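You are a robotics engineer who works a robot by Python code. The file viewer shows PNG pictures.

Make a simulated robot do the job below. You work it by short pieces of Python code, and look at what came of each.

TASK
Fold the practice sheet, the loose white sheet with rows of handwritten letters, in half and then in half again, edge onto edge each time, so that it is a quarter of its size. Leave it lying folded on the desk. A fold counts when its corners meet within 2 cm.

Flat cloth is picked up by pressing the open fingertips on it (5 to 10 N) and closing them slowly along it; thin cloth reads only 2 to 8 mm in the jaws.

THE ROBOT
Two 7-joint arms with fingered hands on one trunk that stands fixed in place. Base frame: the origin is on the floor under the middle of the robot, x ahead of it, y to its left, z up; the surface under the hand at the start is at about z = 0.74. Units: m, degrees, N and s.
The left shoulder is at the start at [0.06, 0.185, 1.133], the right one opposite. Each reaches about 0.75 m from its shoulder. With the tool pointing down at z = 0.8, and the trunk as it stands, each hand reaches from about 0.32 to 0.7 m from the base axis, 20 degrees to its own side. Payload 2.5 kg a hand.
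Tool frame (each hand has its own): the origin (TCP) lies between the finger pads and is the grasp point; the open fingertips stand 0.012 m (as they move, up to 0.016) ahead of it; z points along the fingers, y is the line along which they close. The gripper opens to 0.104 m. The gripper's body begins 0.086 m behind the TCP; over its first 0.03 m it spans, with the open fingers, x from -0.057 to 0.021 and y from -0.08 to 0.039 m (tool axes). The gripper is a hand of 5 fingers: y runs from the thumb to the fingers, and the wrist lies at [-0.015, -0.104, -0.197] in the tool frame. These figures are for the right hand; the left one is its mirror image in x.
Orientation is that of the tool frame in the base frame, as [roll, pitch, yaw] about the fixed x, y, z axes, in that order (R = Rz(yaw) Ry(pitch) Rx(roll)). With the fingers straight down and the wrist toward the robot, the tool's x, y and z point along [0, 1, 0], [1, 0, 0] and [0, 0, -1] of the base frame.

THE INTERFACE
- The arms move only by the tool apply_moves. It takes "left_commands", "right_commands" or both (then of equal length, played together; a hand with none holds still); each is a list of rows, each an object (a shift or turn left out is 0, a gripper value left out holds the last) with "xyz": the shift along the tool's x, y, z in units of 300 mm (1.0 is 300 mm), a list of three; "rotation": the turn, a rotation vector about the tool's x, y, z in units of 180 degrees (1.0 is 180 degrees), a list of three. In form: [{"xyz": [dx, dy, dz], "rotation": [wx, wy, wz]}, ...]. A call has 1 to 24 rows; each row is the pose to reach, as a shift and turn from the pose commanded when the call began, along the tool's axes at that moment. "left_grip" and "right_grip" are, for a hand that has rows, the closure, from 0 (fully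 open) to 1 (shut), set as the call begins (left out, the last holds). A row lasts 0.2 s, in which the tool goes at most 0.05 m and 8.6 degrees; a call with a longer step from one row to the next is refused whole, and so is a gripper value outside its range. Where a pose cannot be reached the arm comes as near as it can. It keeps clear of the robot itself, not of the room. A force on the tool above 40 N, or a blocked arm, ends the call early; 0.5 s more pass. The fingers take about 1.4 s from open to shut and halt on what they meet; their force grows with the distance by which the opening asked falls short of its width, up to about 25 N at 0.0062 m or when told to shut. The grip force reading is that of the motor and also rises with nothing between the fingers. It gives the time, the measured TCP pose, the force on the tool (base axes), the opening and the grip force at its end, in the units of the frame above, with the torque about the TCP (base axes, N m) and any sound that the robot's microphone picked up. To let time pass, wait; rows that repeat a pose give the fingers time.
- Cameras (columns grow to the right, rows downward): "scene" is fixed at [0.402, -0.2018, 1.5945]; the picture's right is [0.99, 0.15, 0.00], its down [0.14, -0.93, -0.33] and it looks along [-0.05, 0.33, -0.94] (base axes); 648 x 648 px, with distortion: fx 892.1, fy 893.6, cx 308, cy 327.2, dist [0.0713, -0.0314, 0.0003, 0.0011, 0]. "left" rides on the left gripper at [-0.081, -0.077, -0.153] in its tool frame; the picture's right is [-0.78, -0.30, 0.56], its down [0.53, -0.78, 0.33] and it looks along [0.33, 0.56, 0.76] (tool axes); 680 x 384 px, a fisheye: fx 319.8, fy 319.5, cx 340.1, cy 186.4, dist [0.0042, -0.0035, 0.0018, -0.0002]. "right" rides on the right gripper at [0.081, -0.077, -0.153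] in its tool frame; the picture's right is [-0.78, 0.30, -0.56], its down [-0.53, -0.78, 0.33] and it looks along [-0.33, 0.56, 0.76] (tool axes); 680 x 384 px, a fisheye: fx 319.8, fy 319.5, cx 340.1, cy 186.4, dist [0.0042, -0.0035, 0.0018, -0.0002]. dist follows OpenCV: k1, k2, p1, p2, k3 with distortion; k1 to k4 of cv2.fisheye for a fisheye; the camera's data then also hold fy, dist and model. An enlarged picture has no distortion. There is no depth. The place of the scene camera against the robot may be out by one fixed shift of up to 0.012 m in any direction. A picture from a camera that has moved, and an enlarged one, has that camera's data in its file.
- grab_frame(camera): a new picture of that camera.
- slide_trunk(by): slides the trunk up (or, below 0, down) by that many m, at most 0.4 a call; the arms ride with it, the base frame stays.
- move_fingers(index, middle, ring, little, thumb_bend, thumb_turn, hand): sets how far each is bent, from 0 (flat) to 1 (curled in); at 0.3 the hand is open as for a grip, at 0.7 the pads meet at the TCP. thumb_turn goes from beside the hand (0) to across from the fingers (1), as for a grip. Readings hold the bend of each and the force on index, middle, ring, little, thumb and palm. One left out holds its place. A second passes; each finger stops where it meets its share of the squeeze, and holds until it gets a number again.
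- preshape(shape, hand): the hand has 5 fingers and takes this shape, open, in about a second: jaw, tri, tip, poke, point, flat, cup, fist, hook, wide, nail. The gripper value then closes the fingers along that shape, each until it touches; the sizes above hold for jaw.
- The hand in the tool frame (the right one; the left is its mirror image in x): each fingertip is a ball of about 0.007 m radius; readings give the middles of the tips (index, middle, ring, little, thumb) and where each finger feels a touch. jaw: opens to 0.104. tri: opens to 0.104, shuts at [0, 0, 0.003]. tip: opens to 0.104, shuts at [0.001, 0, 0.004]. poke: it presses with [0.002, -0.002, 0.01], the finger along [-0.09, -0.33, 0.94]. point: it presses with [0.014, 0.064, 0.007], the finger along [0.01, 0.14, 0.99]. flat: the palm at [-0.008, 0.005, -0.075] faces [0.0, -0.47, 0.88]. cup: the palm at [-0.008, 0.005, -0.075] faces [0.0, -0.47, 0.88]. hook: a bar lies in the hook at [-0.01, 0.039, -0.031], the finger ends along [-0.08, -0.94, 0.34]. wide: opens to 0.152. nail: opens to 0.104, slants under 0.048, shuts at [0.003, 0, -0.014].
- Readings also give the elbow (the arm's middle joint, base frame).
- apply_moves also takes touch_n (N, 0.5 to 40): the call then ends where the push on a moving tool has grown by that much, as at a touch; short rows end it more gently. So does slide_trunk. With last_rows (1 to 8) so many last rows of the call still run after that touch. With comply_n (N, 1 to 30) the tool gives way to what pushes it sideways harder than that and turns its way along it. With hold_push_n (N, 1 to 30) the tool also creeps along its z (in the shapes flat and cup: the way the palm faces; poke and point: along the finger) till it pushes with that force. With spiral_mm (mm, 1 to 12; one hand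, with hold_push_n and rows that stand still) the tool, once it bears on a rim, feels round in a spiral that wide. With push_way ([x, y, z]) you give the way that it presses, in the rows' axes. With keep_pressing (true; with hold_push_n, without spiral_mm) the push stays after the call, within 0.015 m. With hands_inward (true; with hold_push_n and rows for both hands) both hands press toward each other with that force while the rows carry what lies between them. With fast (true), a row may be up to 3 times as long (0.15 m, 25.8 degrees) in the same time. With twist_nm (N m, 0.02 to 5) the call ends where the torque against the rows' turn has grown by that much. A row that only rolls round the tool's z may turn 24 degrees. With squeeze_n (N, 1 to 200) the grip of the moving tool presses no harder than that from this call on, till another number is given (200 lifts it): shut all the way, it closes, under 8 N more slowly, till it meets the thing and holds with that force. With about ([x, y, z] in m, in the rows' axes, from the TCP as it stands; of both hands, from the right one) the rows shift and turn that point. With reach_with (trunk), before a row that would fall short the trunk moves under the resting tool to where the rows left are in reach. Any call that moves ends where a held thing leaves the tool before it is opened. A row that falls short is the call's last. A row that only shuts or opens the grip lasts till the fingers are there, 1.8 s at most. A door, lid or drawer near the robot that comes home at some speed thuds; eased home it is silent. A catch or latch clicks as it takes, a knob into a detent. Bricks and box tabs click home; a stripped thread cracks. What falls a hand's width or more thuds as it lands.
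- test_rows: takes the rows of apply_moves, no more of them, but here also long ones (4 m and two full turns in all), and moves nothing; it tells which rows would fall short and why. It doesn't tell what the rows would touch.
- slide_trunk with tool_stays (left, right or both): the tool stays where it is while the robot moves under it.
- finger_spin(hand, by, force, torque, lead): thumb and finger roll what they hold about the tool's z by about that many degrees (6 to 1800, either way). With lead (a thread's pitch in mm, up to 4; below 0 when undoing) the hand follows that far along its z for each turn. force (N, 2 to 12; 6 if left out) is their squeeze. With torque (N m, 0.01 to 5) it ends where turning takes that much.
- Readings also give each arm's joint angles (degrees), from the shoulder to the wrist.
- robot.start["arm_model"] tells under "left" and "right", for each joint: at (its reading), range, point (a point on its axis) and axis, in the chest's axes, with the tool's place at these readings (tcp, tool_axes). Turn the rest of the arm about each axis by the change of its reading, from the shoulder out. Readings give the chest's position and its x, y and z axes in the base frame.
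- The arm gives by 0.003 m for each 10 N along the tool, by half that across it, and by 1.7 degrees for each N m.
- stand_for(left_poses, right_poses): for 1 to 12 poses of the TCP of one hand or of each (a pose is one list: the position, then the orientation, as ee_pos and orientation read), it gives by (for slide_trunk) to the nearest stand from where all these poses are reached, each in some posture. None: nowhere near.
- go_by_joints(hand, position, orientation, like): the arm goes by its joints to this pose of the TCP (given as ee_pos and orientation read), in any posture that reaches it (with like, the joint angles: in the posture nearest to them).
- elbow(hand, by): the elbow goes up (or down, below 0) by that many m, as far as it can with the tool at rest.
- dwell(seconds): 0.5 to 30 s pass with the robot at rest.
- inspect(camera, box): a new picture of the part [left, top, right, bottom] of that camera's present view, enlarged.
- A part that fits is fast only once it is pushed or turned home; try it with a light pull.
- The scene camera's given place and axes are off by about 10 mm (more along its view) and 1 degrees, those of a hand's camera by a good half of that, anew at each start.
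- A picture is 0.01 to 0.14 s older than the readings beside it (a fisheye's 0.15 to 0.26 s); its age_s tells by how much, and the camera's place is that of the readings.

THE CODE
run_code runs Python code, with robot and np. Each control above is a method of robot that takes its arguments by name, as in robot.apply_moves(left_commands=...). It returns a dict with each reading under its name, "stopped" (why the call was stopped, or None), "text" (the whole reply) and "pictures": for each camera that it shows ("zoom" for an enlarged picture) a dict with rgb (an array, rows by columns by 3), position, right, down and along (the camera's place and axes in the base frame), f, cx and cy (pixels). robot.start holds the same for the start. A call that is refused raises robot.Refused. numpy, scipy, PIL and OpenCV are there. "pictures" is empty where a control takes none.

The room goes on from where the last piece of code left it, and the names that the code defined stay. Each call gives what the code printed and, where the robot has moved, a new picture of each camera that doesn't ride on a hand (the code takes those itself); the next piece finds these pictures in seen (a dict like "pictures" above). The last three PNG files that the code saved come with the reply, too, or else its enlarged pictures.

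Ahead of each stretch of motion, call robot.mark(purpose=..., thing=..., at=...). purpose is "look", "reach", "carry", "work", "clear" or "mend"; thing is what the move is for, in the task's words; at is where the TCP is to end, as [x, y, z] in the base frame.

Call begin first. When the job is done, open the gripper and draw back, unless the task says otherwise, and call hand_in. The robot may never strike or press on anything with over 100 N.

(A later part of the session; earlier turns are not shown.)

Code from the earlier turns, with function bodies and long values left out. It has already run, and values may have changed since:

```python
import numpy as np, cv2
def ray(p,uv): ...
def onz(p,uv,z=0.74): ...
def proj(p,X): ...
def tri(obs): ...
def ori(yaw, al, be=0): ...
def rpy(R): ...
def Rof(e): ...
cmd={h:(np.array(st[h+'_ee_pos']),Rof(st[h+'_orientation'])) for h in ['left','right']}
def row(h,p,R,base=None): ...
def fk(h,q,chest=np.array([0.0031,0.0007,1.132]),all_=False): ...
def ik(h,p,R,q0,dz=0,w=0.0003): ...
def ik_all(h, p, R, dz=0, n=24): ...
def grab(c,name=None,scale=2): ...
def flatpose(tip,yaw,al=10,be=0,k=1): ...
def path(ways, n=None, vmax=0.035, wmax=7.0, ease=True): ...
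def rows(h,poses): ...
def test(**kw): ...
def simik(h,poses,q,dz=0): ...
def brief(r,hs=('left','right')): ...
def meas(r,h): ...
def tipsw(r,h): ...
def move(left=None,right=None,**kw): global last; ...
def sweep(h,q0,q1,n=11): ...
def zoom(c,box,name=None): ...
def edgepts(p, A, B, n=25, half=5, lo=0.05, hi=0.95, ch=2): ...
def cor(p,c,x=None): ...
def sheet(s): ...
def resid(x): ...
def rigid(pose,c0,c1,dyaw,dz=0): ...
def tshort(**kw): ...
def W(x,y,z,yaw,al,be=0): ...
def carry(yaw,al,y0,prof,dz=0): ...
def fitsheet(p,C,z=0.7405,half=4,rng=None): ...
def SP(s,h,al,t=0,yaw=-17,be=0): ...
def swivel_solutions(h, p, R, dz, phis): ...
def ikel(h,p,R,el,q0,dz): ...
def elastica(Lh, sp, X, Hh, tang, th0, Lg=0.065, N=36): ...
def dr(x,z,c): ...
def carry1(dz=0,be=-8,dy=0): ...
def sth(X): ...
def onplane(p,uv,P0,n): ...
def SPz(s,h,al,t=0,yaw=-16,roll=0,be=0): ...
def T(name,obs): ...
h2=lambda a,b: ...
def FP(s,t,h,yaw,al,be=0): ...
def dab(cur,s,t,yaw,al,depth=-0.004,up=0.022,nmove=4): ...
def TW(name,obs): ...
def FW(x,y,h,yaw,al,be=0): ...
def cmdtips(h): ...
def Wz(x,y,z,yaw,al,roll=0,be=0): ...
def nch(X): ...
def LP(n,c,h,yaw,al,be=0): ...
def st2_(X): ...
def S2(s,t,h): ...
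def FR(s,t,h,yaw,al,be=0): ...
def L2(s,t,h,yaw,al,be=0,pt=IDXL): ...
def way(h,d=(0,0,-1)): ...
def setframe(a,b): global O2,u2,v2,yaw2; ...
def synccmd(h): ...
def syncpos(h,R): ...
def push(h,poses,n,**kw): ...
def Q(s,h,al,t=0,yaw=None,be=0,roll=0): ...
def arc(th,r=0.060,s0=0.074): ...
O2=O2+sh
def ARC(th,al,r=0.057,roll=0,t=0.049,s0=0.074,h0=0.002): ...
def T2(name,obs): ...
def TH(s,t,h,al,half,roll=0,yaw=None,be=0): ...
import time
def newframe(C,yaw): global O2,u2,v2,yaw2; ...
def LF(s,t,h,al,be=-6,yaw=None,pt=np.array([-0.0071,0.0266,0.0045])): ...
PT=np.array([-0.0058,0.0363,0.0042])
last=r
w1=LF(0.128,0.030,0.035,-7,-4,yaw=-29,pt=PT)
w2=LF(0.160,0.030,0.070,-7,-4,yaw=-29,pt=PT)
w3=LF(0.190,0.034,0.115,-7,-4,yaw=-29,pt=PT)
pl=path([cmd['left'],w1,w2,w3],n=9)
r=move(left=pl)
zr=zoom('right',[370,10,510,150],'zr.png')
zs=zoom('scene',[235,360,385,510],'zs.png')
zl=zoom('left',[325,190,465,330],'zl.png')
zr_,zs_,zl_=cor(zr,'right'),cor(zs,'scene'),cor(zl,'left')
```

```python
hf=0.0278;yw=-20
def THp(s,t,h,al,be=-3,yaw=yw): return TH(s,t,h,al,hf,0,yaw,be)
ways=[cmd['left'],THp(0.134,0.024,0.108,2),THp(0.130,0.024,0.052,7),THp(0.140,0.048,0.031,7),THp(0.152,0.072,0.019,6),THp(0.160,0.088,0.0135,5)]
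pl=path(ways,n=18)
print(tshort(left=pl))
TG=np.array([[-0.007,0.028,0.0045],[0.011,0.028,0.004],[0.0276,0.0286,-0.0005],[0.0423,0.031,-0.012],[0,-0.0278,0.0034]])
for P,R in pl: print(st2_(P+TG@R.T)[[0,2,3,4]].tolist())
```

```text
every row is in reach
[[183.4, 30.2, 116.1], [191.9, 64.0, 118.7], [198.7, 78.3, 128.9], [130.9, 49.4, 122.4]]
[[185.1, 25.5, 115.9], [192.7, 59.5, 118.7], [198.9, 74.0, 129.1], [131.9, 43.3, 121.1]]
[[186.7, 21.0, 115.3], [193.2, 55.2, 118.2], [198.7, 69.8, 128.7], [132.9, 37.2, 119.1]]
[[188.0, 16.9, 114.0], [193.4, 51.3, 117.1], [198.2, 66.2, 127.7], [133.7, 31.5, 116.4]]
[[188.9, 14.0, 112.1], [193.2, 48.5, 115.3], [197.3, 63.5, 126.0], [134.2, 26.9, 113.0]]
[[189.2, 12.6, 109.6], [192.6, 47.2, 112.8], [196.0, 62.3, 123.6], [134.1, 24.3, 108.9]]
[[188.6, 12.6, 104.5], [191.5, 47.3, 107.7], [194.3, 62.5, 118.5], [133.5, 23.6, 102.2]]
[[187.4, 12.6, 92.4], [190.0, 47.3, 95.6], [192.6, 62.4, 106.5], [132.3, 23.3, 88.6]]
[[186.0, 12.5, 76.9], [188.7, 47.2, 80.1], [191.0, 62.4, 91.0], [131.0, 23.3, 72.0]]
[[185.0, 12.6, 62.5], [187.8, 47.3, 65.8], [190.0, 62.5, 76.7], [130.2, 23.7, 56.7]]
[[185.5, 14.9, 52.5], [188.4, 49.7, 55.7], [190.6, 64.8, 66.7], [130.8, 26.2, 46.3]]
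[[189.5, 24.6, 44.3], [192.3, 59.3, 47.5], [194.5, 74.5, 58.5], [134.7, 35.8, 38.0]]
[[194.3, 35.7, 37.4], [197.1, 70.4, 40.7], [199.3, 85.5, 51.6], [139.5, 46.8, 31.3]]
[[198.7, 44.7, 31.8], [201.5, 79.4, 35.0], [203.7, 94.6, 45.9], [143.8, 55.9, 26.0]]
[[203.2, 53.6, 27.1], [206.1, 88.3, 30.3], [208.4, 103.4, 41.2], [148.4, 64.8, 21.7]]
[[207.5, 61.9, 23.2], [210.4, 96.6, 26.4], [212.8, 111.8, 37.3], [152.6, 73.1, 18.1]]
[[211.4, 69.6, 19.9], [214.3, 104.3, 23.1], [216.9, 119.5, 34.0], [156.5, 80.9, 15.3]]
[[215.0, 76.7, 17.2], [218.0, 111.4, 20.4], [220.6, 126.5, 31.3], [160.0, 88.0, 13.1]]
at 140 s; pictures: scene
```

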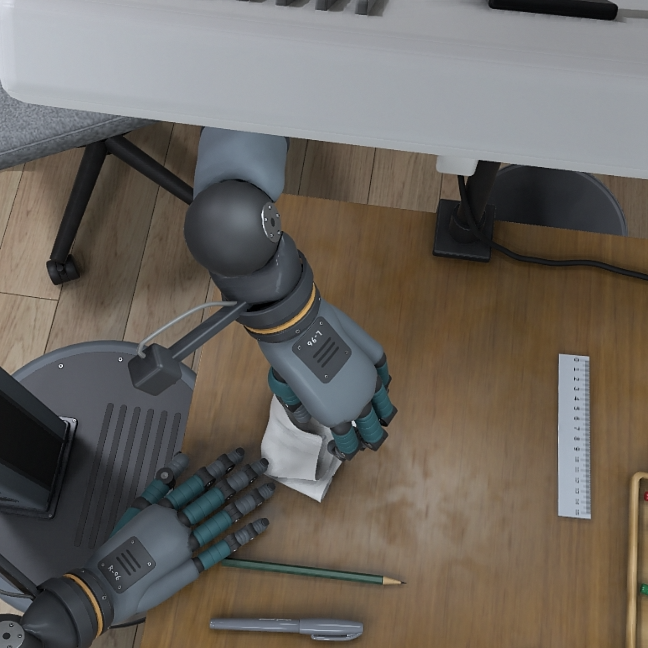

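```python
robot.mark(purpose='mend',thing='practice sheet',at=list(map(float,pl[-1][0])))
r=move(left=pl[1:14],left_grip=0.6)
print(st2_(tipsw(r,'left')));print(st2_(tipsw(r,'right')))
time.sleep(0.4)
l6=grab('left','ll.png')
zr=zoom('right',[370,10,510,150],'zr.png'); zs=zoom('scene',[235,360,385,510],'zs.png')
```

```text
t 142.9 stopped None
left [0.3688, -0.0172, 0.7694] [172.8, 2.9, 70.1] F [-0.5, -0.3, 0.2] T [-0.09, 0.01, -0.02] w 0.0413 g 0.0 ff [0.1, 0.0, 0.0, 0.0, 0.1, 0.1] q [42.4, 28.4, -93.6, 108.3, -2.3, -64.2, 81.0]
right [0.2411, -0.1134, 0.6953] [162.2, 0.5, 139.2] F [-1.1, 1.4, 14.0] T [0.86, -1.06, 0.13] w 0.0 g 0.0 ff [0.0, 0.1, 0.1, 0.1, 0.0, 0.1] q [-32.5, 35.0, -19.6, 103.0, -93.7, 19.0, 99.9]
["left joints allow a turn about the tool's z of: [200.0, -90.0]", 'chest position: [0.0, -0.0005, 1.1949]']
[[197.3  46.3  30.3]
 [198.8  63.4  28.7]
 [199.6  80.4  31.7]
 [201.5  95.9  43.6]
 [140.9  57.1  24.3]]
[[ 96.7   9.6   7.9]
 [122.2   9.7   7.3]
 [138.4  -8.9  10.3]
 [146.6 -40.9  15.1]
 [ 52.1 -18.2  17.6]]
at 143 s; pictures: scene, ll.png, zr.png, zs.png
```

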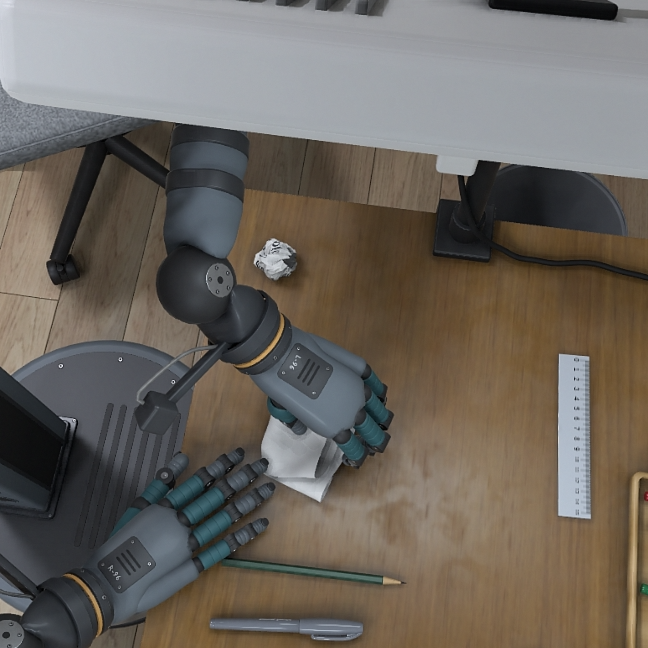

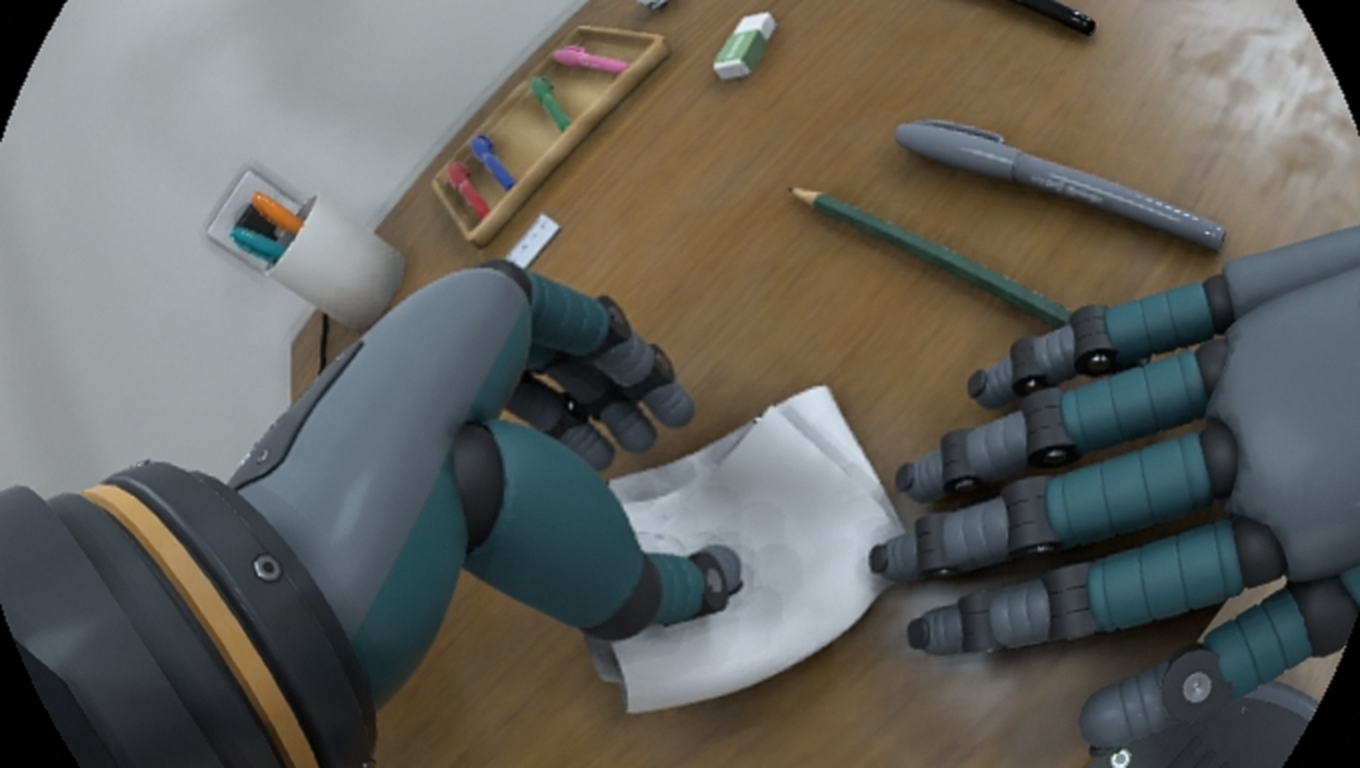

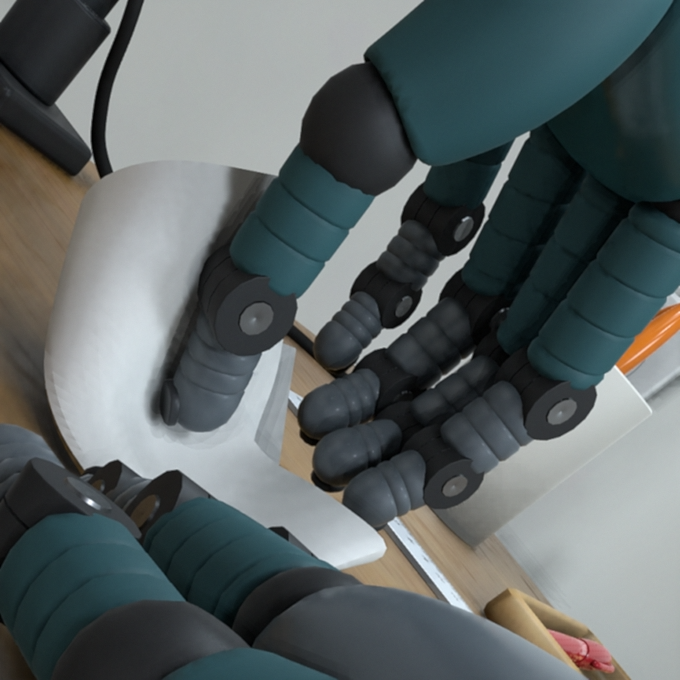

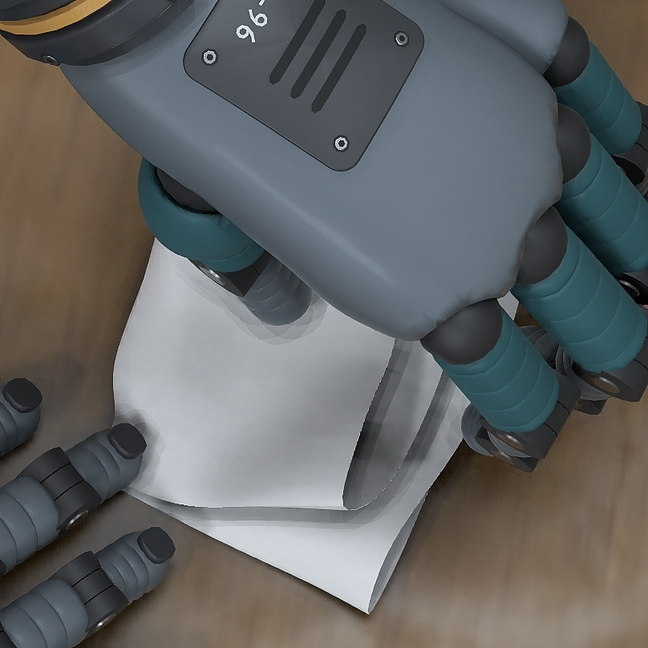

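```python
pl2=path([cmd['left'],THp(0.152,0.073,0.018,6),THp(0.160,0.088,0.0130,5)],n=6)
r=move(left=pl2)
print(st2_(tipsw(r,'left')));print(st2_(tipsw(r,'right')))
time.sleep(0.4)
l6=grab('left','ll.png')
zr=zoom('right',[370,20,510,160],'zr.png'); zs=zoom('scene',[235,360,385,510],'zs.png')
```

```text
t 144.6 stopped None
left [0.3916, 0.0034, 0.7579] [175.0, 3.7, 70.2] F [-6.0, -7.0, 1.3] T [-0.13, 0.1, 0.31] w 0.0434 g 0.0 ff [0.1, 0.0, 0.0, 0.0, 0.1, 0.1] q [44.2, 31.2, -92.5, 103.7, 3.1, -56.6, 78.7]
right [0.2412, -0.1136, 0.6952] [162.4, 0.4, 139.2] F [2.7, 4.6, 13.4] T [0.7, -0.84, 0.15] w 0.0 g 0.0 ff [0.0, 0.0, 0.0, 0.0, 0.1, 0.1] q [-32.2, 34.8, -19.7, 102.9, -95.0, 19.2, 101.1]
["left joints allow a turn about the tool's z of: [340.0, -110.0]", 'chest position: [-0.0003, -0.001, 1.1949]']
[[213.8  72.2  17.8]
 [215.3  89.2  15.9]
 [216.2 106.3  18.7]
 [218.6 121.9  30.4]
 [154.9  78.4  14.1]]
[[ 97.    9.6   7.6]
 [122.7  10.3   7. ]
 [138.7  -9.    9.8]
 [146.9 -40.9  14.6]
 [ 52.5 -18.2  17.5]]
at 145 s; pictures: scene, ll.png, zr.png, zs.png
```

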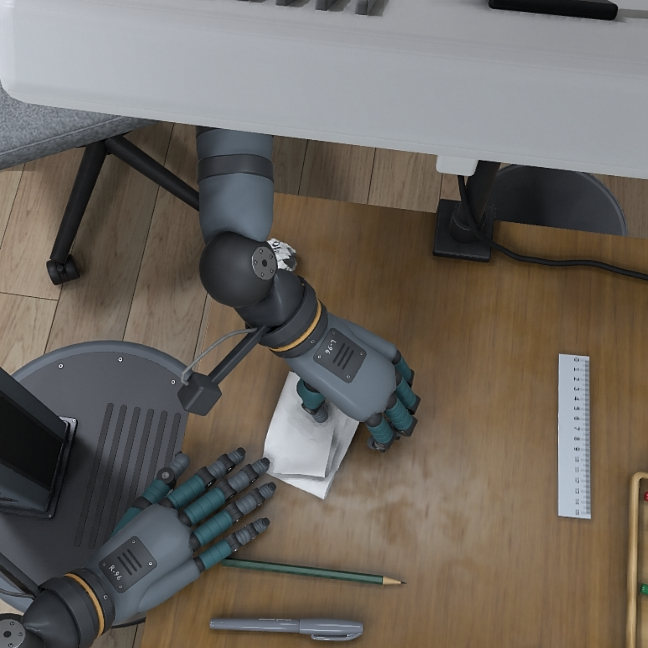

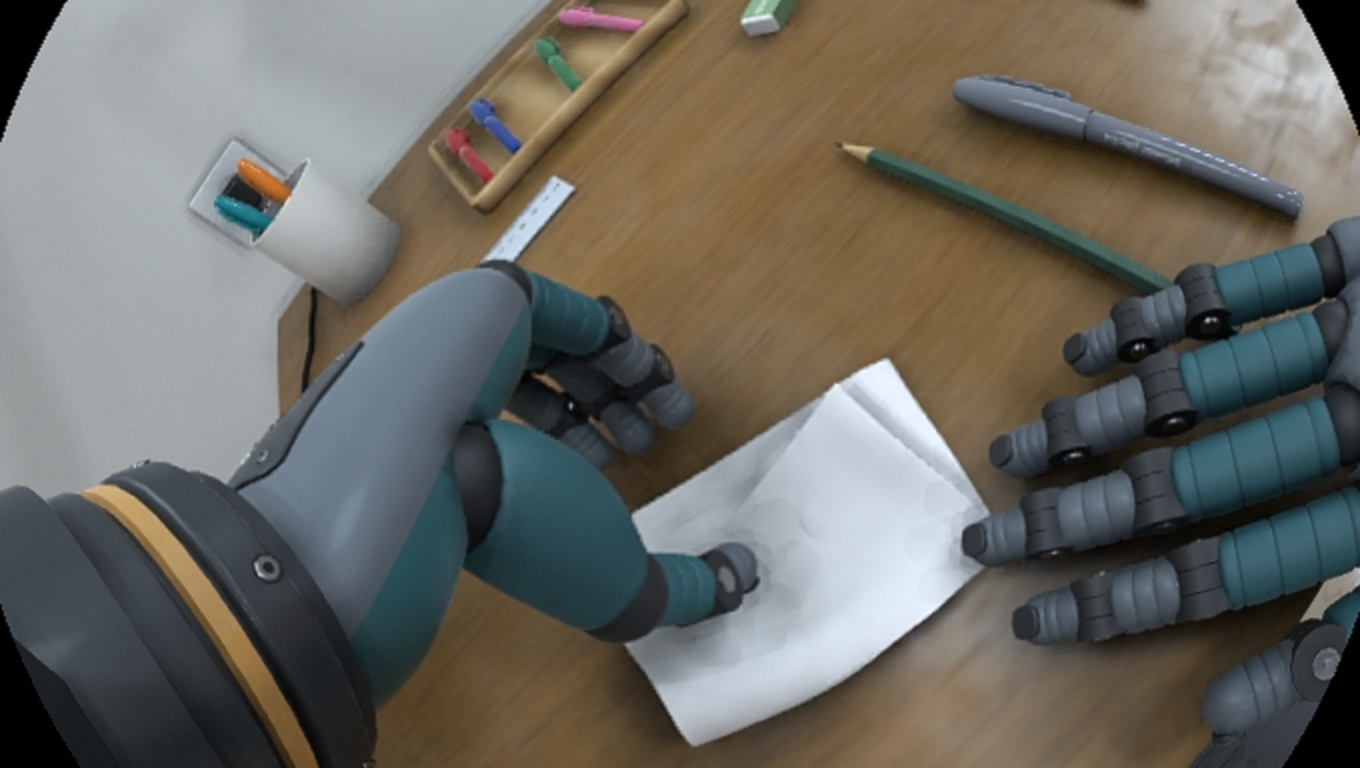

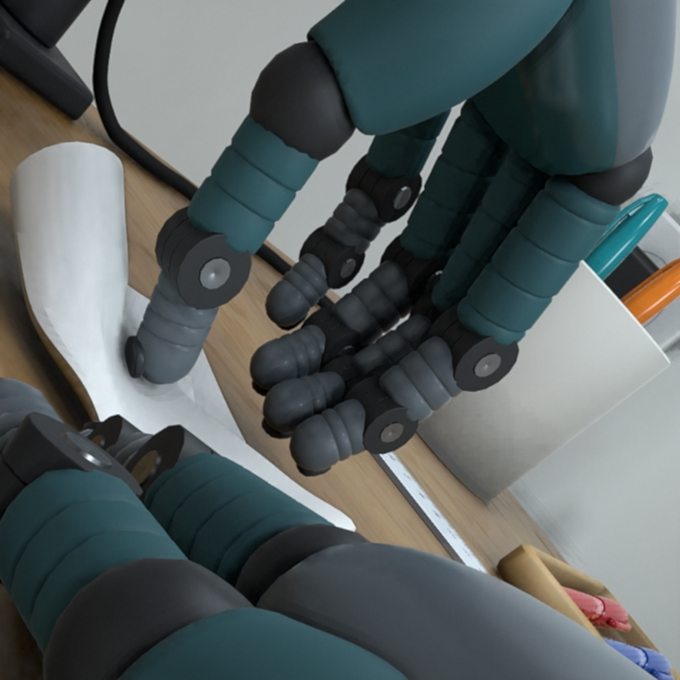

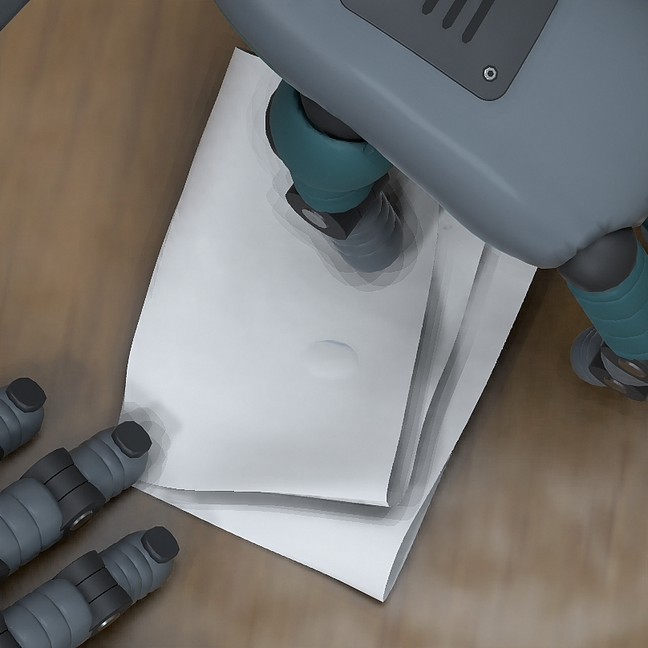

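```python
zl=zoom('left',[300,170,510,380],'zl.png'); zr2=zoom('right',[365,40,445,120],'zr2.png'); zs2=zoom('scene',[275,360,355,440],'zs2.png')
print(last['left_fingertips'],last['left_bend'])
```

```text
[[-0.0066, 0.0283, 0.0038], [0.0106, 0.0284, 0.0046], [0.0275, 0.0283, 0.0007], [0.0424, 0.0306, -0.0118], [-0.0047, -0.031, 0.0022]] [0.54, 0.54, 0.54, 0.54, 0.53, 0.98]
at 145 s; pictures: zl.png, zr2.png, zs2.png
```

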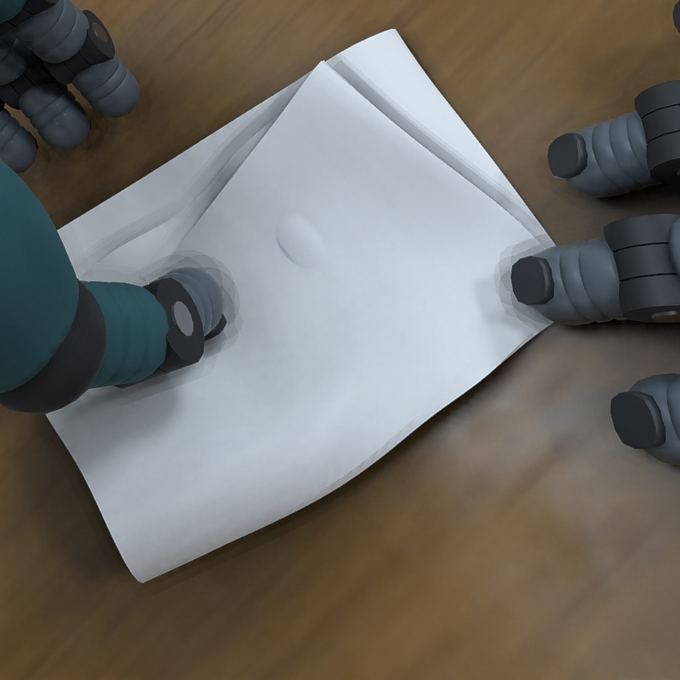

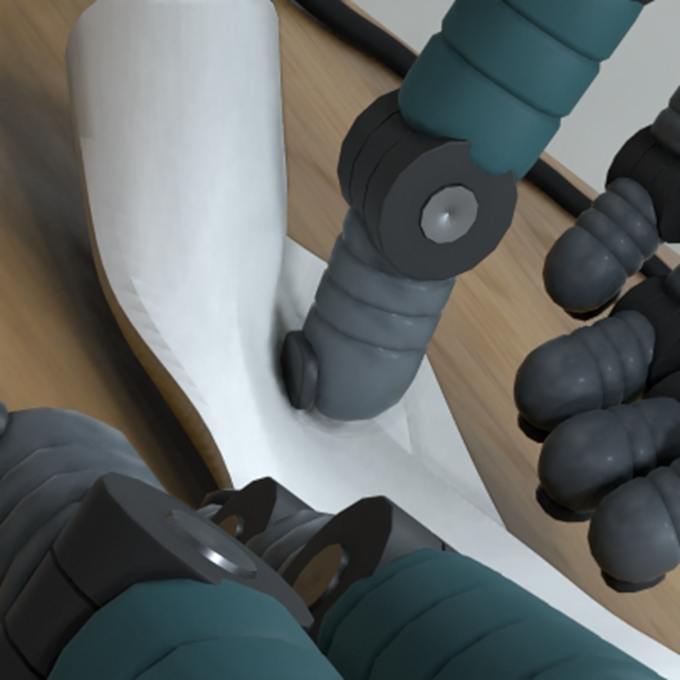

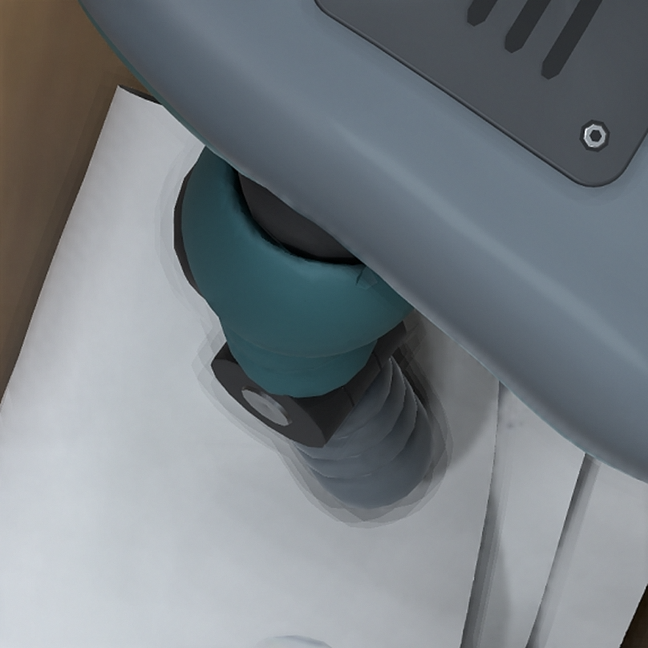

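```python
print(np.round(cmd['left'][0]-pl2[-1][0],4));cmd['left']=pl2[-1]
zl_,zs_,zs2_,zr_=cor(zl,'left'),cor(zs,'scene'),cor(zs2,'scene'),cor(zr,'right')
T2('top right',[(zl_,(323,61)),(zs_,(387,505)),(zr_,(354,529))])
T2('low right',[(zl_,(394,29)),(zs_,(383,602))])
T2('hinge left',[(zl_,(142,582)),(zs_,(236,47)),(zr_,(14,175))])
print('L1',[st2_(onz(zs_,uv,O2[2]+0.002))[0].tolist() for uv in [(440,475),(490,375),(538,270)]])
print('L3',[st2_(onz(zs2_,uv,O2[2]+0.006))[0].tolist() for uv in [(527,646),(585,455)]])
print('L4',[st2_(onz(zs2_,uv,O2[2]+0.008))[0].tolist() for uv in [(463,646),(487,520),(498,385)]])
print('L1 l',[st2_(onz(zl_,uv,O2[2]+0.002))[0].tolist() for uv in [(300,75),(150,172),(58,230)]])
print('hinge',[st2_(onz(zs_,uv,O2[2]+0.006))[0].tolist() for uv in [(121,415),(132,340),(165,235),(200,140)]])
print('left edge',[st2_(onz(zl_,uv,O2[2]+0.015))[0].tolist() for uv in [(47,417),(85,480)]])
```

```text
[-0.0028 -0.0044  0.0003]
top right [183.4  23.4  20. ] [1.  0.9 1.1]
low right [190.7   5.9   2.5] [0.6 0.6]
hinge left [110.3 105.4  16.7] [0.5 0.9 0.4]
L1 [[190.9, 37.6, 2.0], [192.1, 63.0, 2.0], [192.4, 89.8, 2.0]]
L3 [[182.3, 64.9, 6.0], [179.2, 89.4, 6.0]]
L4 [[175.4, 61.3, 8.0], [171.8, 76.7, 8.0], [166.3, 92.6, 8.0]]
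L1 l [[194.6, 29.9, 2.0], [195.2, 76.3, 2.0], [196.1, 107.3, 2.0]]
hinge [[120.5, 20.0, 6.0], [115.4, 36.5, 6.0], [111.9, 61.6, 6.0], [109.7, 85.3, 6.0]]
left edge [[148.2, 117.2, 15.0], [132.4, 112.0, 15.0]]
at 145 s; pictures: none, as the robot has not moved
```

```python
w1=TH(0.1555,0.0790,0.013,3,hf,0,-24,-2);w2=TH(0.155,0.0775,0.012,0,hf,0,-36,0);w3=TH(0.155,0.0770,0.0108,-4,hf,0,-46,2)
pl=path([cmd['left'],w1,w2,w3],n=8)
print(tshort(left=pl))
for P,R in pl: print(st2_(P+TG@R.T)[[0,1,2,4]].tolist())
robot.mark(purpose='mend',thing='practice sheet',at=list(map(float,w3[0])))
r=move(left=pl+[pl[-1]]);cmd['left']=w3
print(st2_(tipsw(r,'left')));print(st2_(tipsw(r,'right')))
time.sleep(0.4)
l6=grab('left','ll.png')
zr=zoom('right',[370,20,510,160],'zr.png'); zs=zoom('scene',[235,360,385,510],'zs.png')
```

```text
every row is in reach
[[211.2, 67.9, 15.5], [213.4, 85.7, 15.2], [215.8, 102.3, 19.1], [156.7, 81.5, 12.6]]
[[208.9, 61.7, 14.1], [212.0, 79.5, 14.0], [215.3, 95.9, 18.1], [155.2, 78.3, 12.6]]
[[207.5, 57.5, 12.8], [211.7, 75.0, 13.0], [216.1, 91.2, 17.2], [154.9, 77.5, 12.3]]
[[206.0, 54.0, 11.6], [211.5, 71.1, 11.9], [217.0, 86.8, 16.3], [155.0, 77.5, 11.9]]
[[204.3, 50.5, 10.1], [210.9, 67.3, 10.7], [217.6, 82.5, 15.2], [155.0, 77.4, 11.5]]
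[[202.5, 47.4, 8.4], [210.1, 63.6, 9.2], [217.8, 78.3, 13.9], [154.9, 77.2, 11.1]]
[[200.8, 44.8, 6.7], [209.3, 60.6, 7.6], [217.8, 74.8, 12.5], [154.9, 77.1, 10.8]]
[[199.3, 42.8, 5.2], [208.5, 58.3, 6.3], [217.7, 72.0, 11.3], [155.0, 77.0, 10.4]]
t 146.9 stopped None
left [0.3819, -0.0112, 0.7548] [-176.4, -2.4, 44.0] F [0.9, 1.8, 6.2] T [-0.11, -0.08, 0.05] w 0.0415 g 0.0 ff [5.3, 0.0, 0.0, 0.0, 0.0, 0.0] q [58.6, 26.6, -103.8, 98.2, 26.6, -45.7, 51.4]
right [0.2414, -0.1131, 0.6957] [162.4, 0.5, 139.1] F [0.7, 2.4, 14.3] T [0.8, -0.92, 0.08] w 0.0 g 0.0 ff [0.0, 0.2, 0.1, 0.0, 0.0, 0.0] q [-32.4, 34.8, -19.6, 103.0, -94.3, 19.0, 100.4]
["left joints allow a turn about the tool's z of: [20.0, -110.0]", 'chest position: [0.0019, 0.0006, 1.1949]']
[[200.1  45.5   9.5]
 [210.1  59.4   9.7]
 [218.7  73.8  14.3]
 [228.7  84.6  27.2]
 [154.2  78.5  14.4]]
[[ 97.1  10.1   8. ]
 [121.2  10.    8.1]
 [138.8  -8.5  10.4]
 [146.9 -40.4  15.2]
 [ 52.5 -17.6  17.9]]
at 147 s; pictures: scene, ll.png, zr.png, zs.png
```

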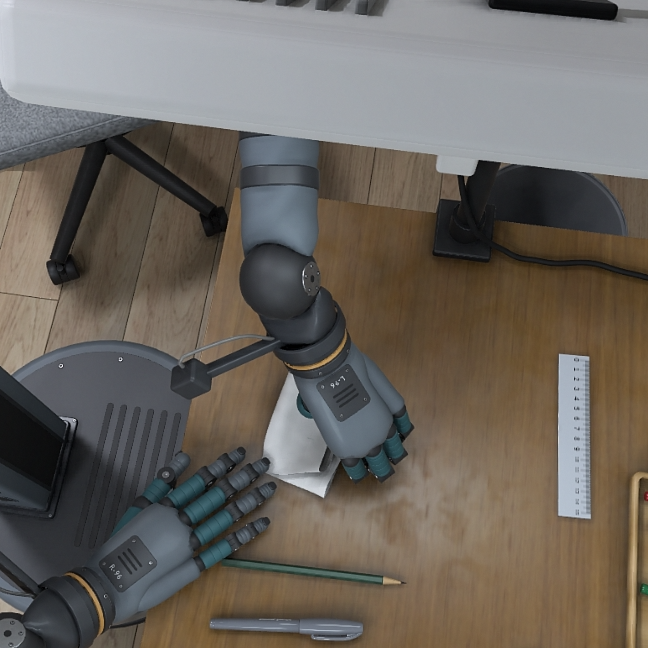

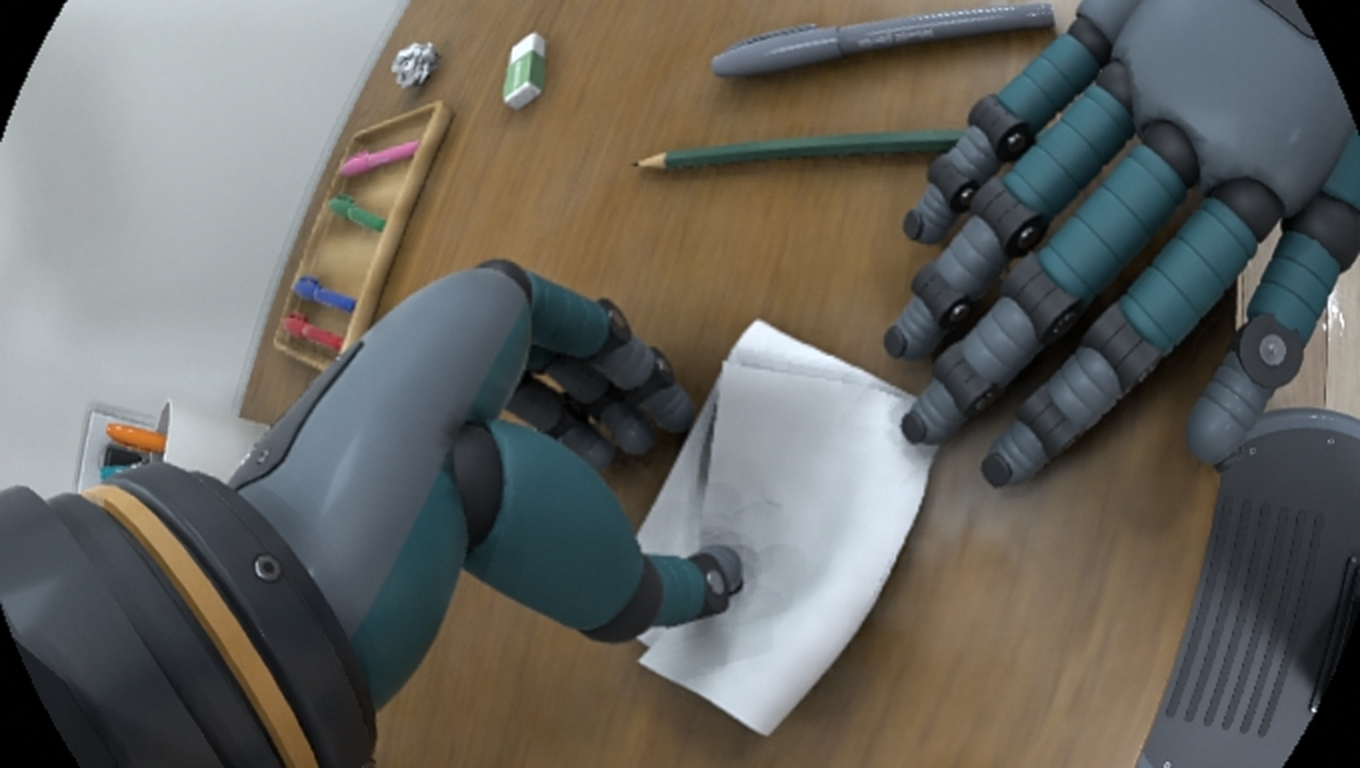

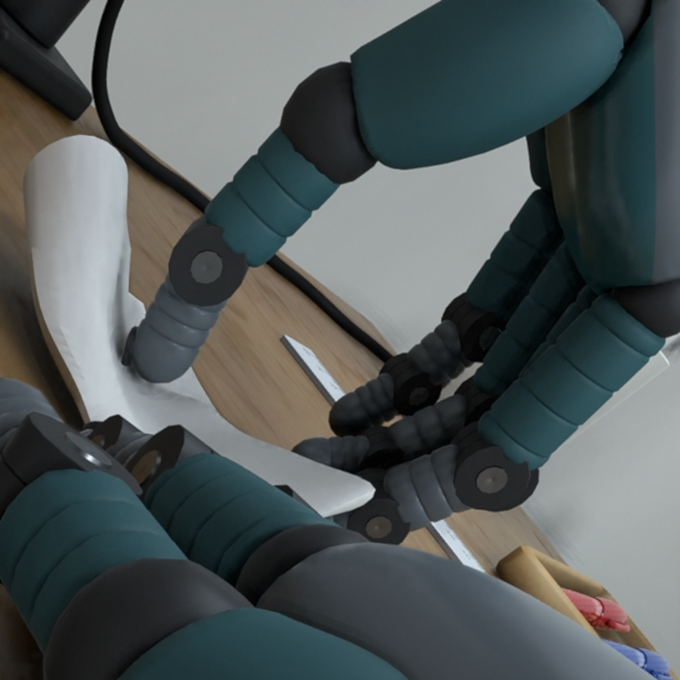

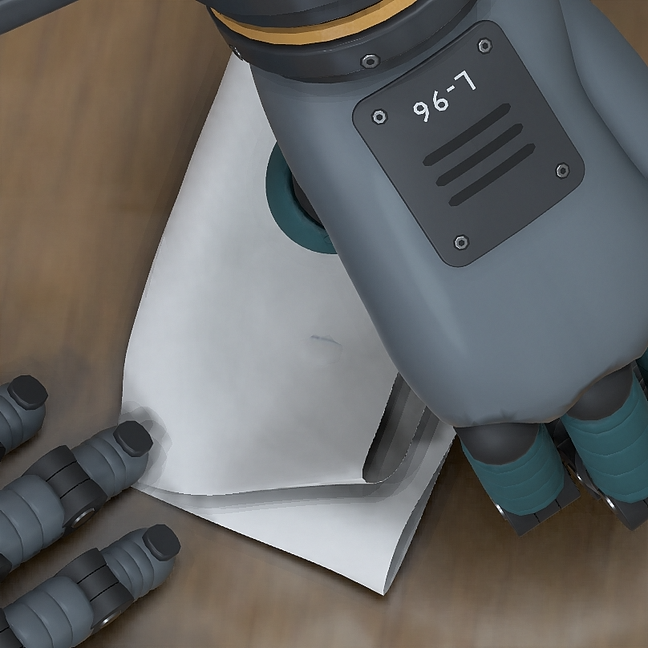

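```python
Pi=cmd['left'][0]+cmd['left'][1]@TG[0]
R_=ori(-46,-1.8,2);e=(Pi+[0,0,0.0005]-R_@TG[0],R_)
robot.mark(purpose='mend',thing='practice sheet',at=list(map(float,e[0])))
r=move(left=[e,e]);cmd['left']=e
r=robot.move_fingers(thumb_bend=0.68,hand='left');last=r;brief(r)
print(r['left_bend'],r['left_fingertips']);print(st2_(tipsw(r,'left')))
time.sleep(0.5)
l6=grab('left','ll.png')
zr=zoom('right',[370,20,510,160],'zr.png'); zs=zoom('scene',[235,360,385,510],'zs.png')
```

```text
t 147.6 stopped None
left [0.3798, -0.0101, 0.7534] [-178.5, -2.0, 44.1] F [0.0, 1.1, 4.2] T [-0.07, -0.03, 0.04] w 0.042 g 0.0 ff [3.2, 0.0, 0.0, 0.1, 0.0, 0.0] q [57.1, 27.9, -103.2, 99.0, 23.4, -44.2, 52.6]
right [0.2414, -0.1131, 0.6957] [162.4, 0.5, 139.1] F [0.2, 2.8, 15.0] T [0.78, -0.98, 0.11] w 0.0 g 0.1 ff [0.0, 0.1, 0.0, 0.0, 0.0, 0.1] q [-32.3, 34.8, -19.6, 102.9, -94.4, 19.1, 100.5]
["left joints allow a turn about the tool's z of: [30.0, -110.0]", 'chest position: [0.0016, 0.0006, 1.1949]']
t 148.7 stopped None
left [0.3797, -0.01, 0.7534] [-178.5, -2.0, 44.1] F [-0.6, 2.0, 4.7] T [-0.07, -0.04, 0.03] w 0.0269 g 2.3 ff [4.4, 0.1, 0.1, 0.0, 0.0, 0.0] q [57.1, 27.9, -103.2, 99.0, 23.4, -44.2, 52.6]
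right [0.2422, -0.1129, 0.6961] [162.2, 0.5, 139.1] F [0.7, 2.7, 14.7] T [0.84, -0.99, 0.07] w 0.0 g 0.1 ff [0.0, 0.1, 0.0, 0.1, 0.1, 0.0] q [-32.4, 34.8, -19.6, 103.0, -94.2, 19.0, 100.4]
['chest position: [0.0015, 0.0005, 1.1949]']
[0.54, 0.54, 0.54, 0.54, 0.65, 1.0] [[-0.0064, 0.0286, 0.0046], [0.0106, 0.0284, 0.0046], [0.0275, 0.0283, 0.0007], [0.0424, 0.0306, -0.0118], [-0.0009, -0.0123, 0.0034]]
[[199.3  45.2   8.6]
 [207.8  59.9   9.2]
 [216.3  74.3  13.7]
 [225.9  85.4  26.7]
 [166.9  70.6  11.1]]
at 149 s; pictures: scene, ll.png, zr.png, zs.png
```

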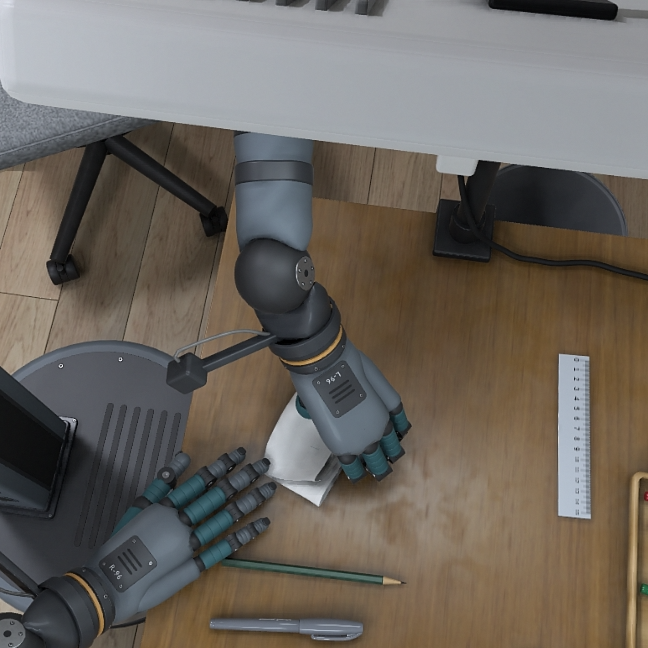

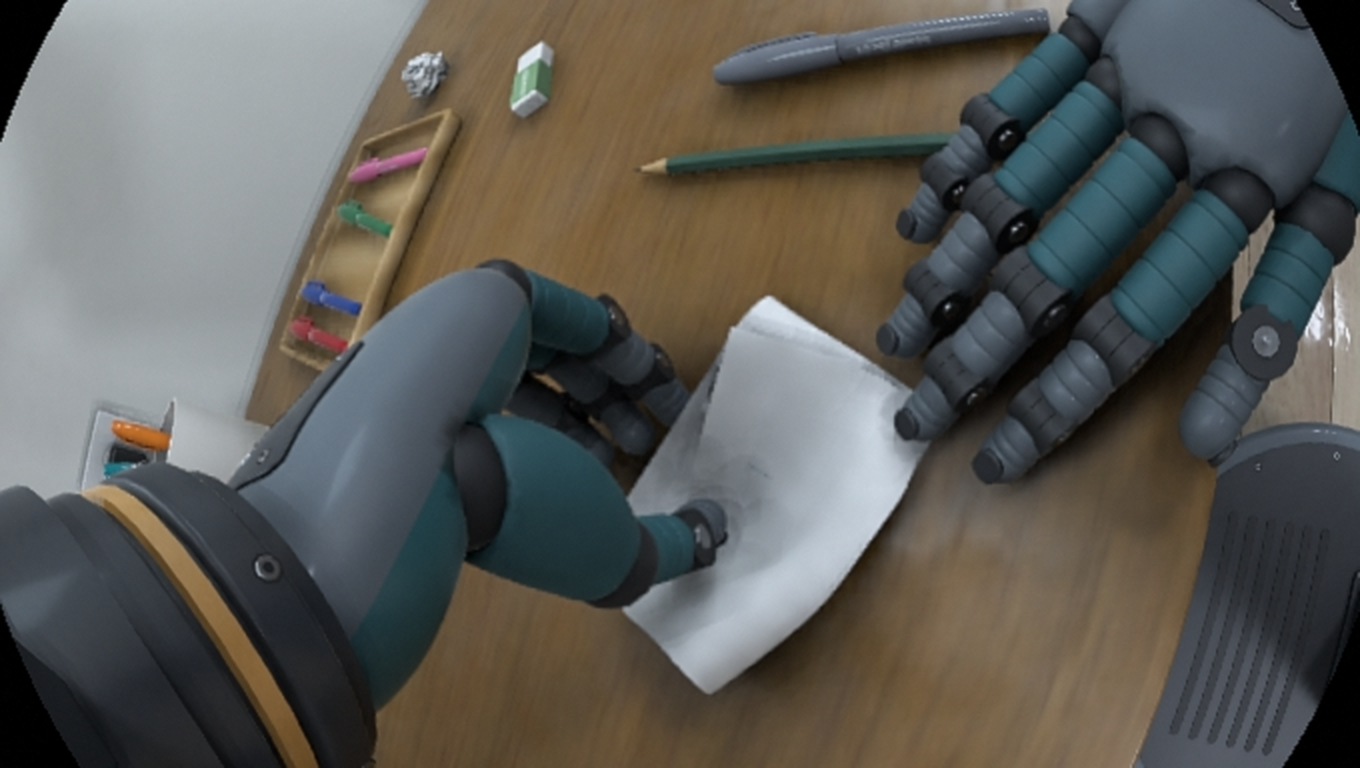

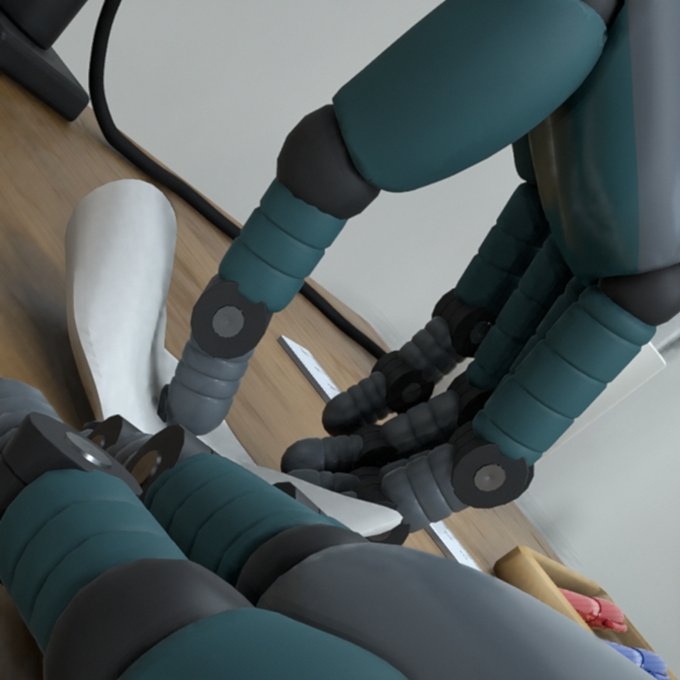

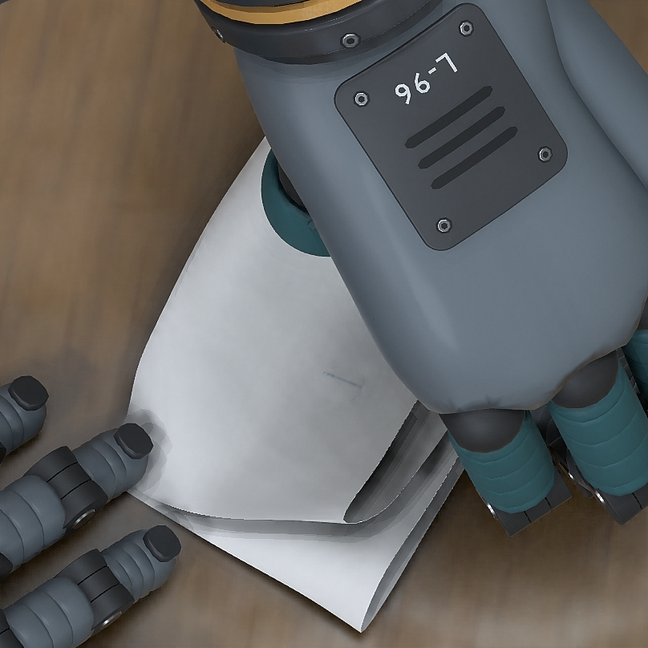

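```python
zl=zoom('left',[290,140,500,350],'zl.png');zl2=zoom('left',[305,145,405,245],'zl2.png')
zl_,zs_,zr_=cor(zl,'left'),cor(zs,'scene'),cor(zr,'right')
```

```text
at 149 s; pictures: zl.png, zl2.png
```

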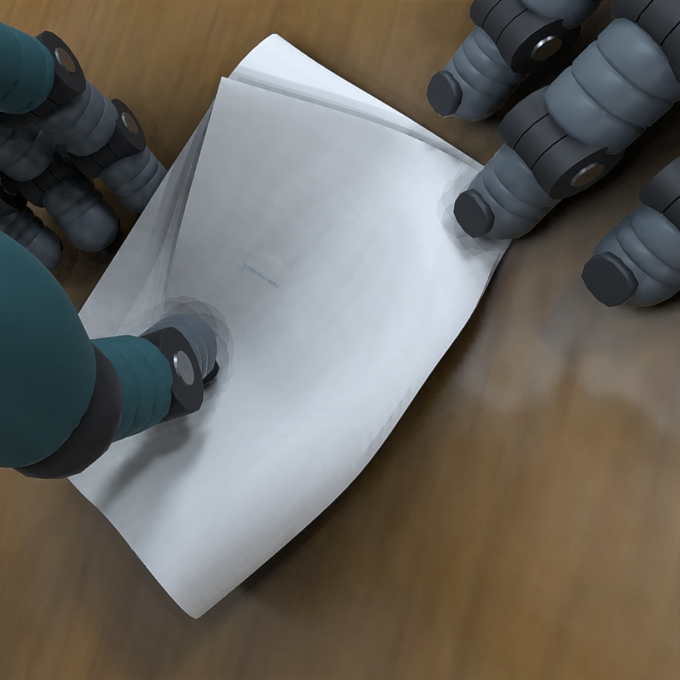

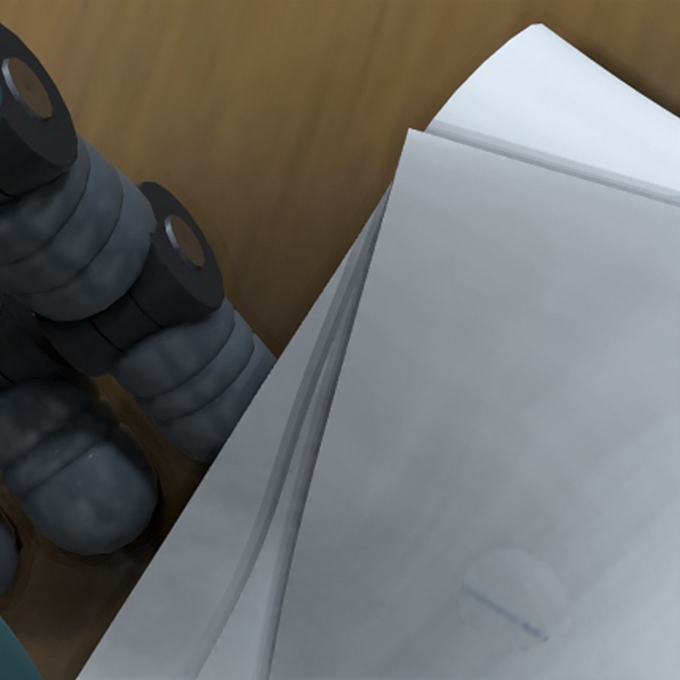

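```python
T2('top right',[(zl_,(222,78)),(zs_,(345,521)),(zr_,(403,516))])
T2('low right',[(zl_,(275,34)),(zs_,(361,632))])
T2('hinge left',[(zl_,(198,618)),(zr_,(72,212))])
print('L1',[st2_(onz(zs_,uv,O2[2]+0.001))[0].tolist() for uv in [(400,575),(440,510),(463,470)]])
print('L2',[st2_(onz(zs_,uv,O2[2]+0.010))[0].tolist() for uv in [(390,560),(425,505),(457,460)]])
print('L2 l',[st2_(onz(zl_,uv,O2[2]+0.010))[0].tolist() for uv in [(215,100),(165,178),(120,245),(80,315)]])
print('L4 l',[st2_(onz(zl_,uv,O2[2]+hh))[0].tolist() for uv,hh in [((195,170),0.016),((175,250),0.010),((162,305),0.006)]])
print('hinge',[st2_(onz(zs_,uv,O2[2]+0.006))[0].tolist() for uv in [(128,412),(140,355),(185,260),(225,195),(266,138)]])
print('hinge l',[st2_(onz(zl_,uv,O2[2]+0.006))[0].tolist() for uv in [(510,243),(482,298),(420,385),(360,472),(280,550)]])
print('left edge',[st2_(onz(zl_,uv,O2[2]+0.012))[0].tolist() for uv in [(70,480),(105,515)]])
```

```text
top right [177.4  15.2  31.5] [0.6 1.1 1. ]
low right [189.3  -2.1   5.7] [0.1 0.1]
hinge left [128.9 105.6  19.1] [0. 0.]
L1 [[191.7, 13.6, 1.0], [194.0, 30.5, 1.0], [195.1, 40.9, 1.0]]
L2 [[189.0, 14.3, 10.0], [191.1, 28.6, 10.0], [193.6, 40.7, 10.0]]
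L2 l [[191.9, 18.5, 10.0], [193.4, 40.5, 10.0], [195.3, 60.0, 10.0], [195.5, 79.5, 10.0]]
L4 l [[182.5, 34.9, 16.0], [180.6, 53.3, 10.0], [179.0, 66.2, 6.0]]
hinge [[121.6, 21.2, 6.0], [118.5, 34.1, 6.0], [118.5, 58.2, 6.0], [120.4, 75.7, 6.0], [123.3, 91.9, 6.0]]
hinge l [[118.4, 16.7, 6.0], [117.7, 28.2, 6.0], [119.5, 48.1, 6.0], [121.1, 68.3, 6.0], [126.8, 90.2, 6.0]]
left edge [[173.2, 109.2, 12.0], [161.0, 108.8, 12.0]]
at 149 s; pictures: none, as the robot has not moved
```

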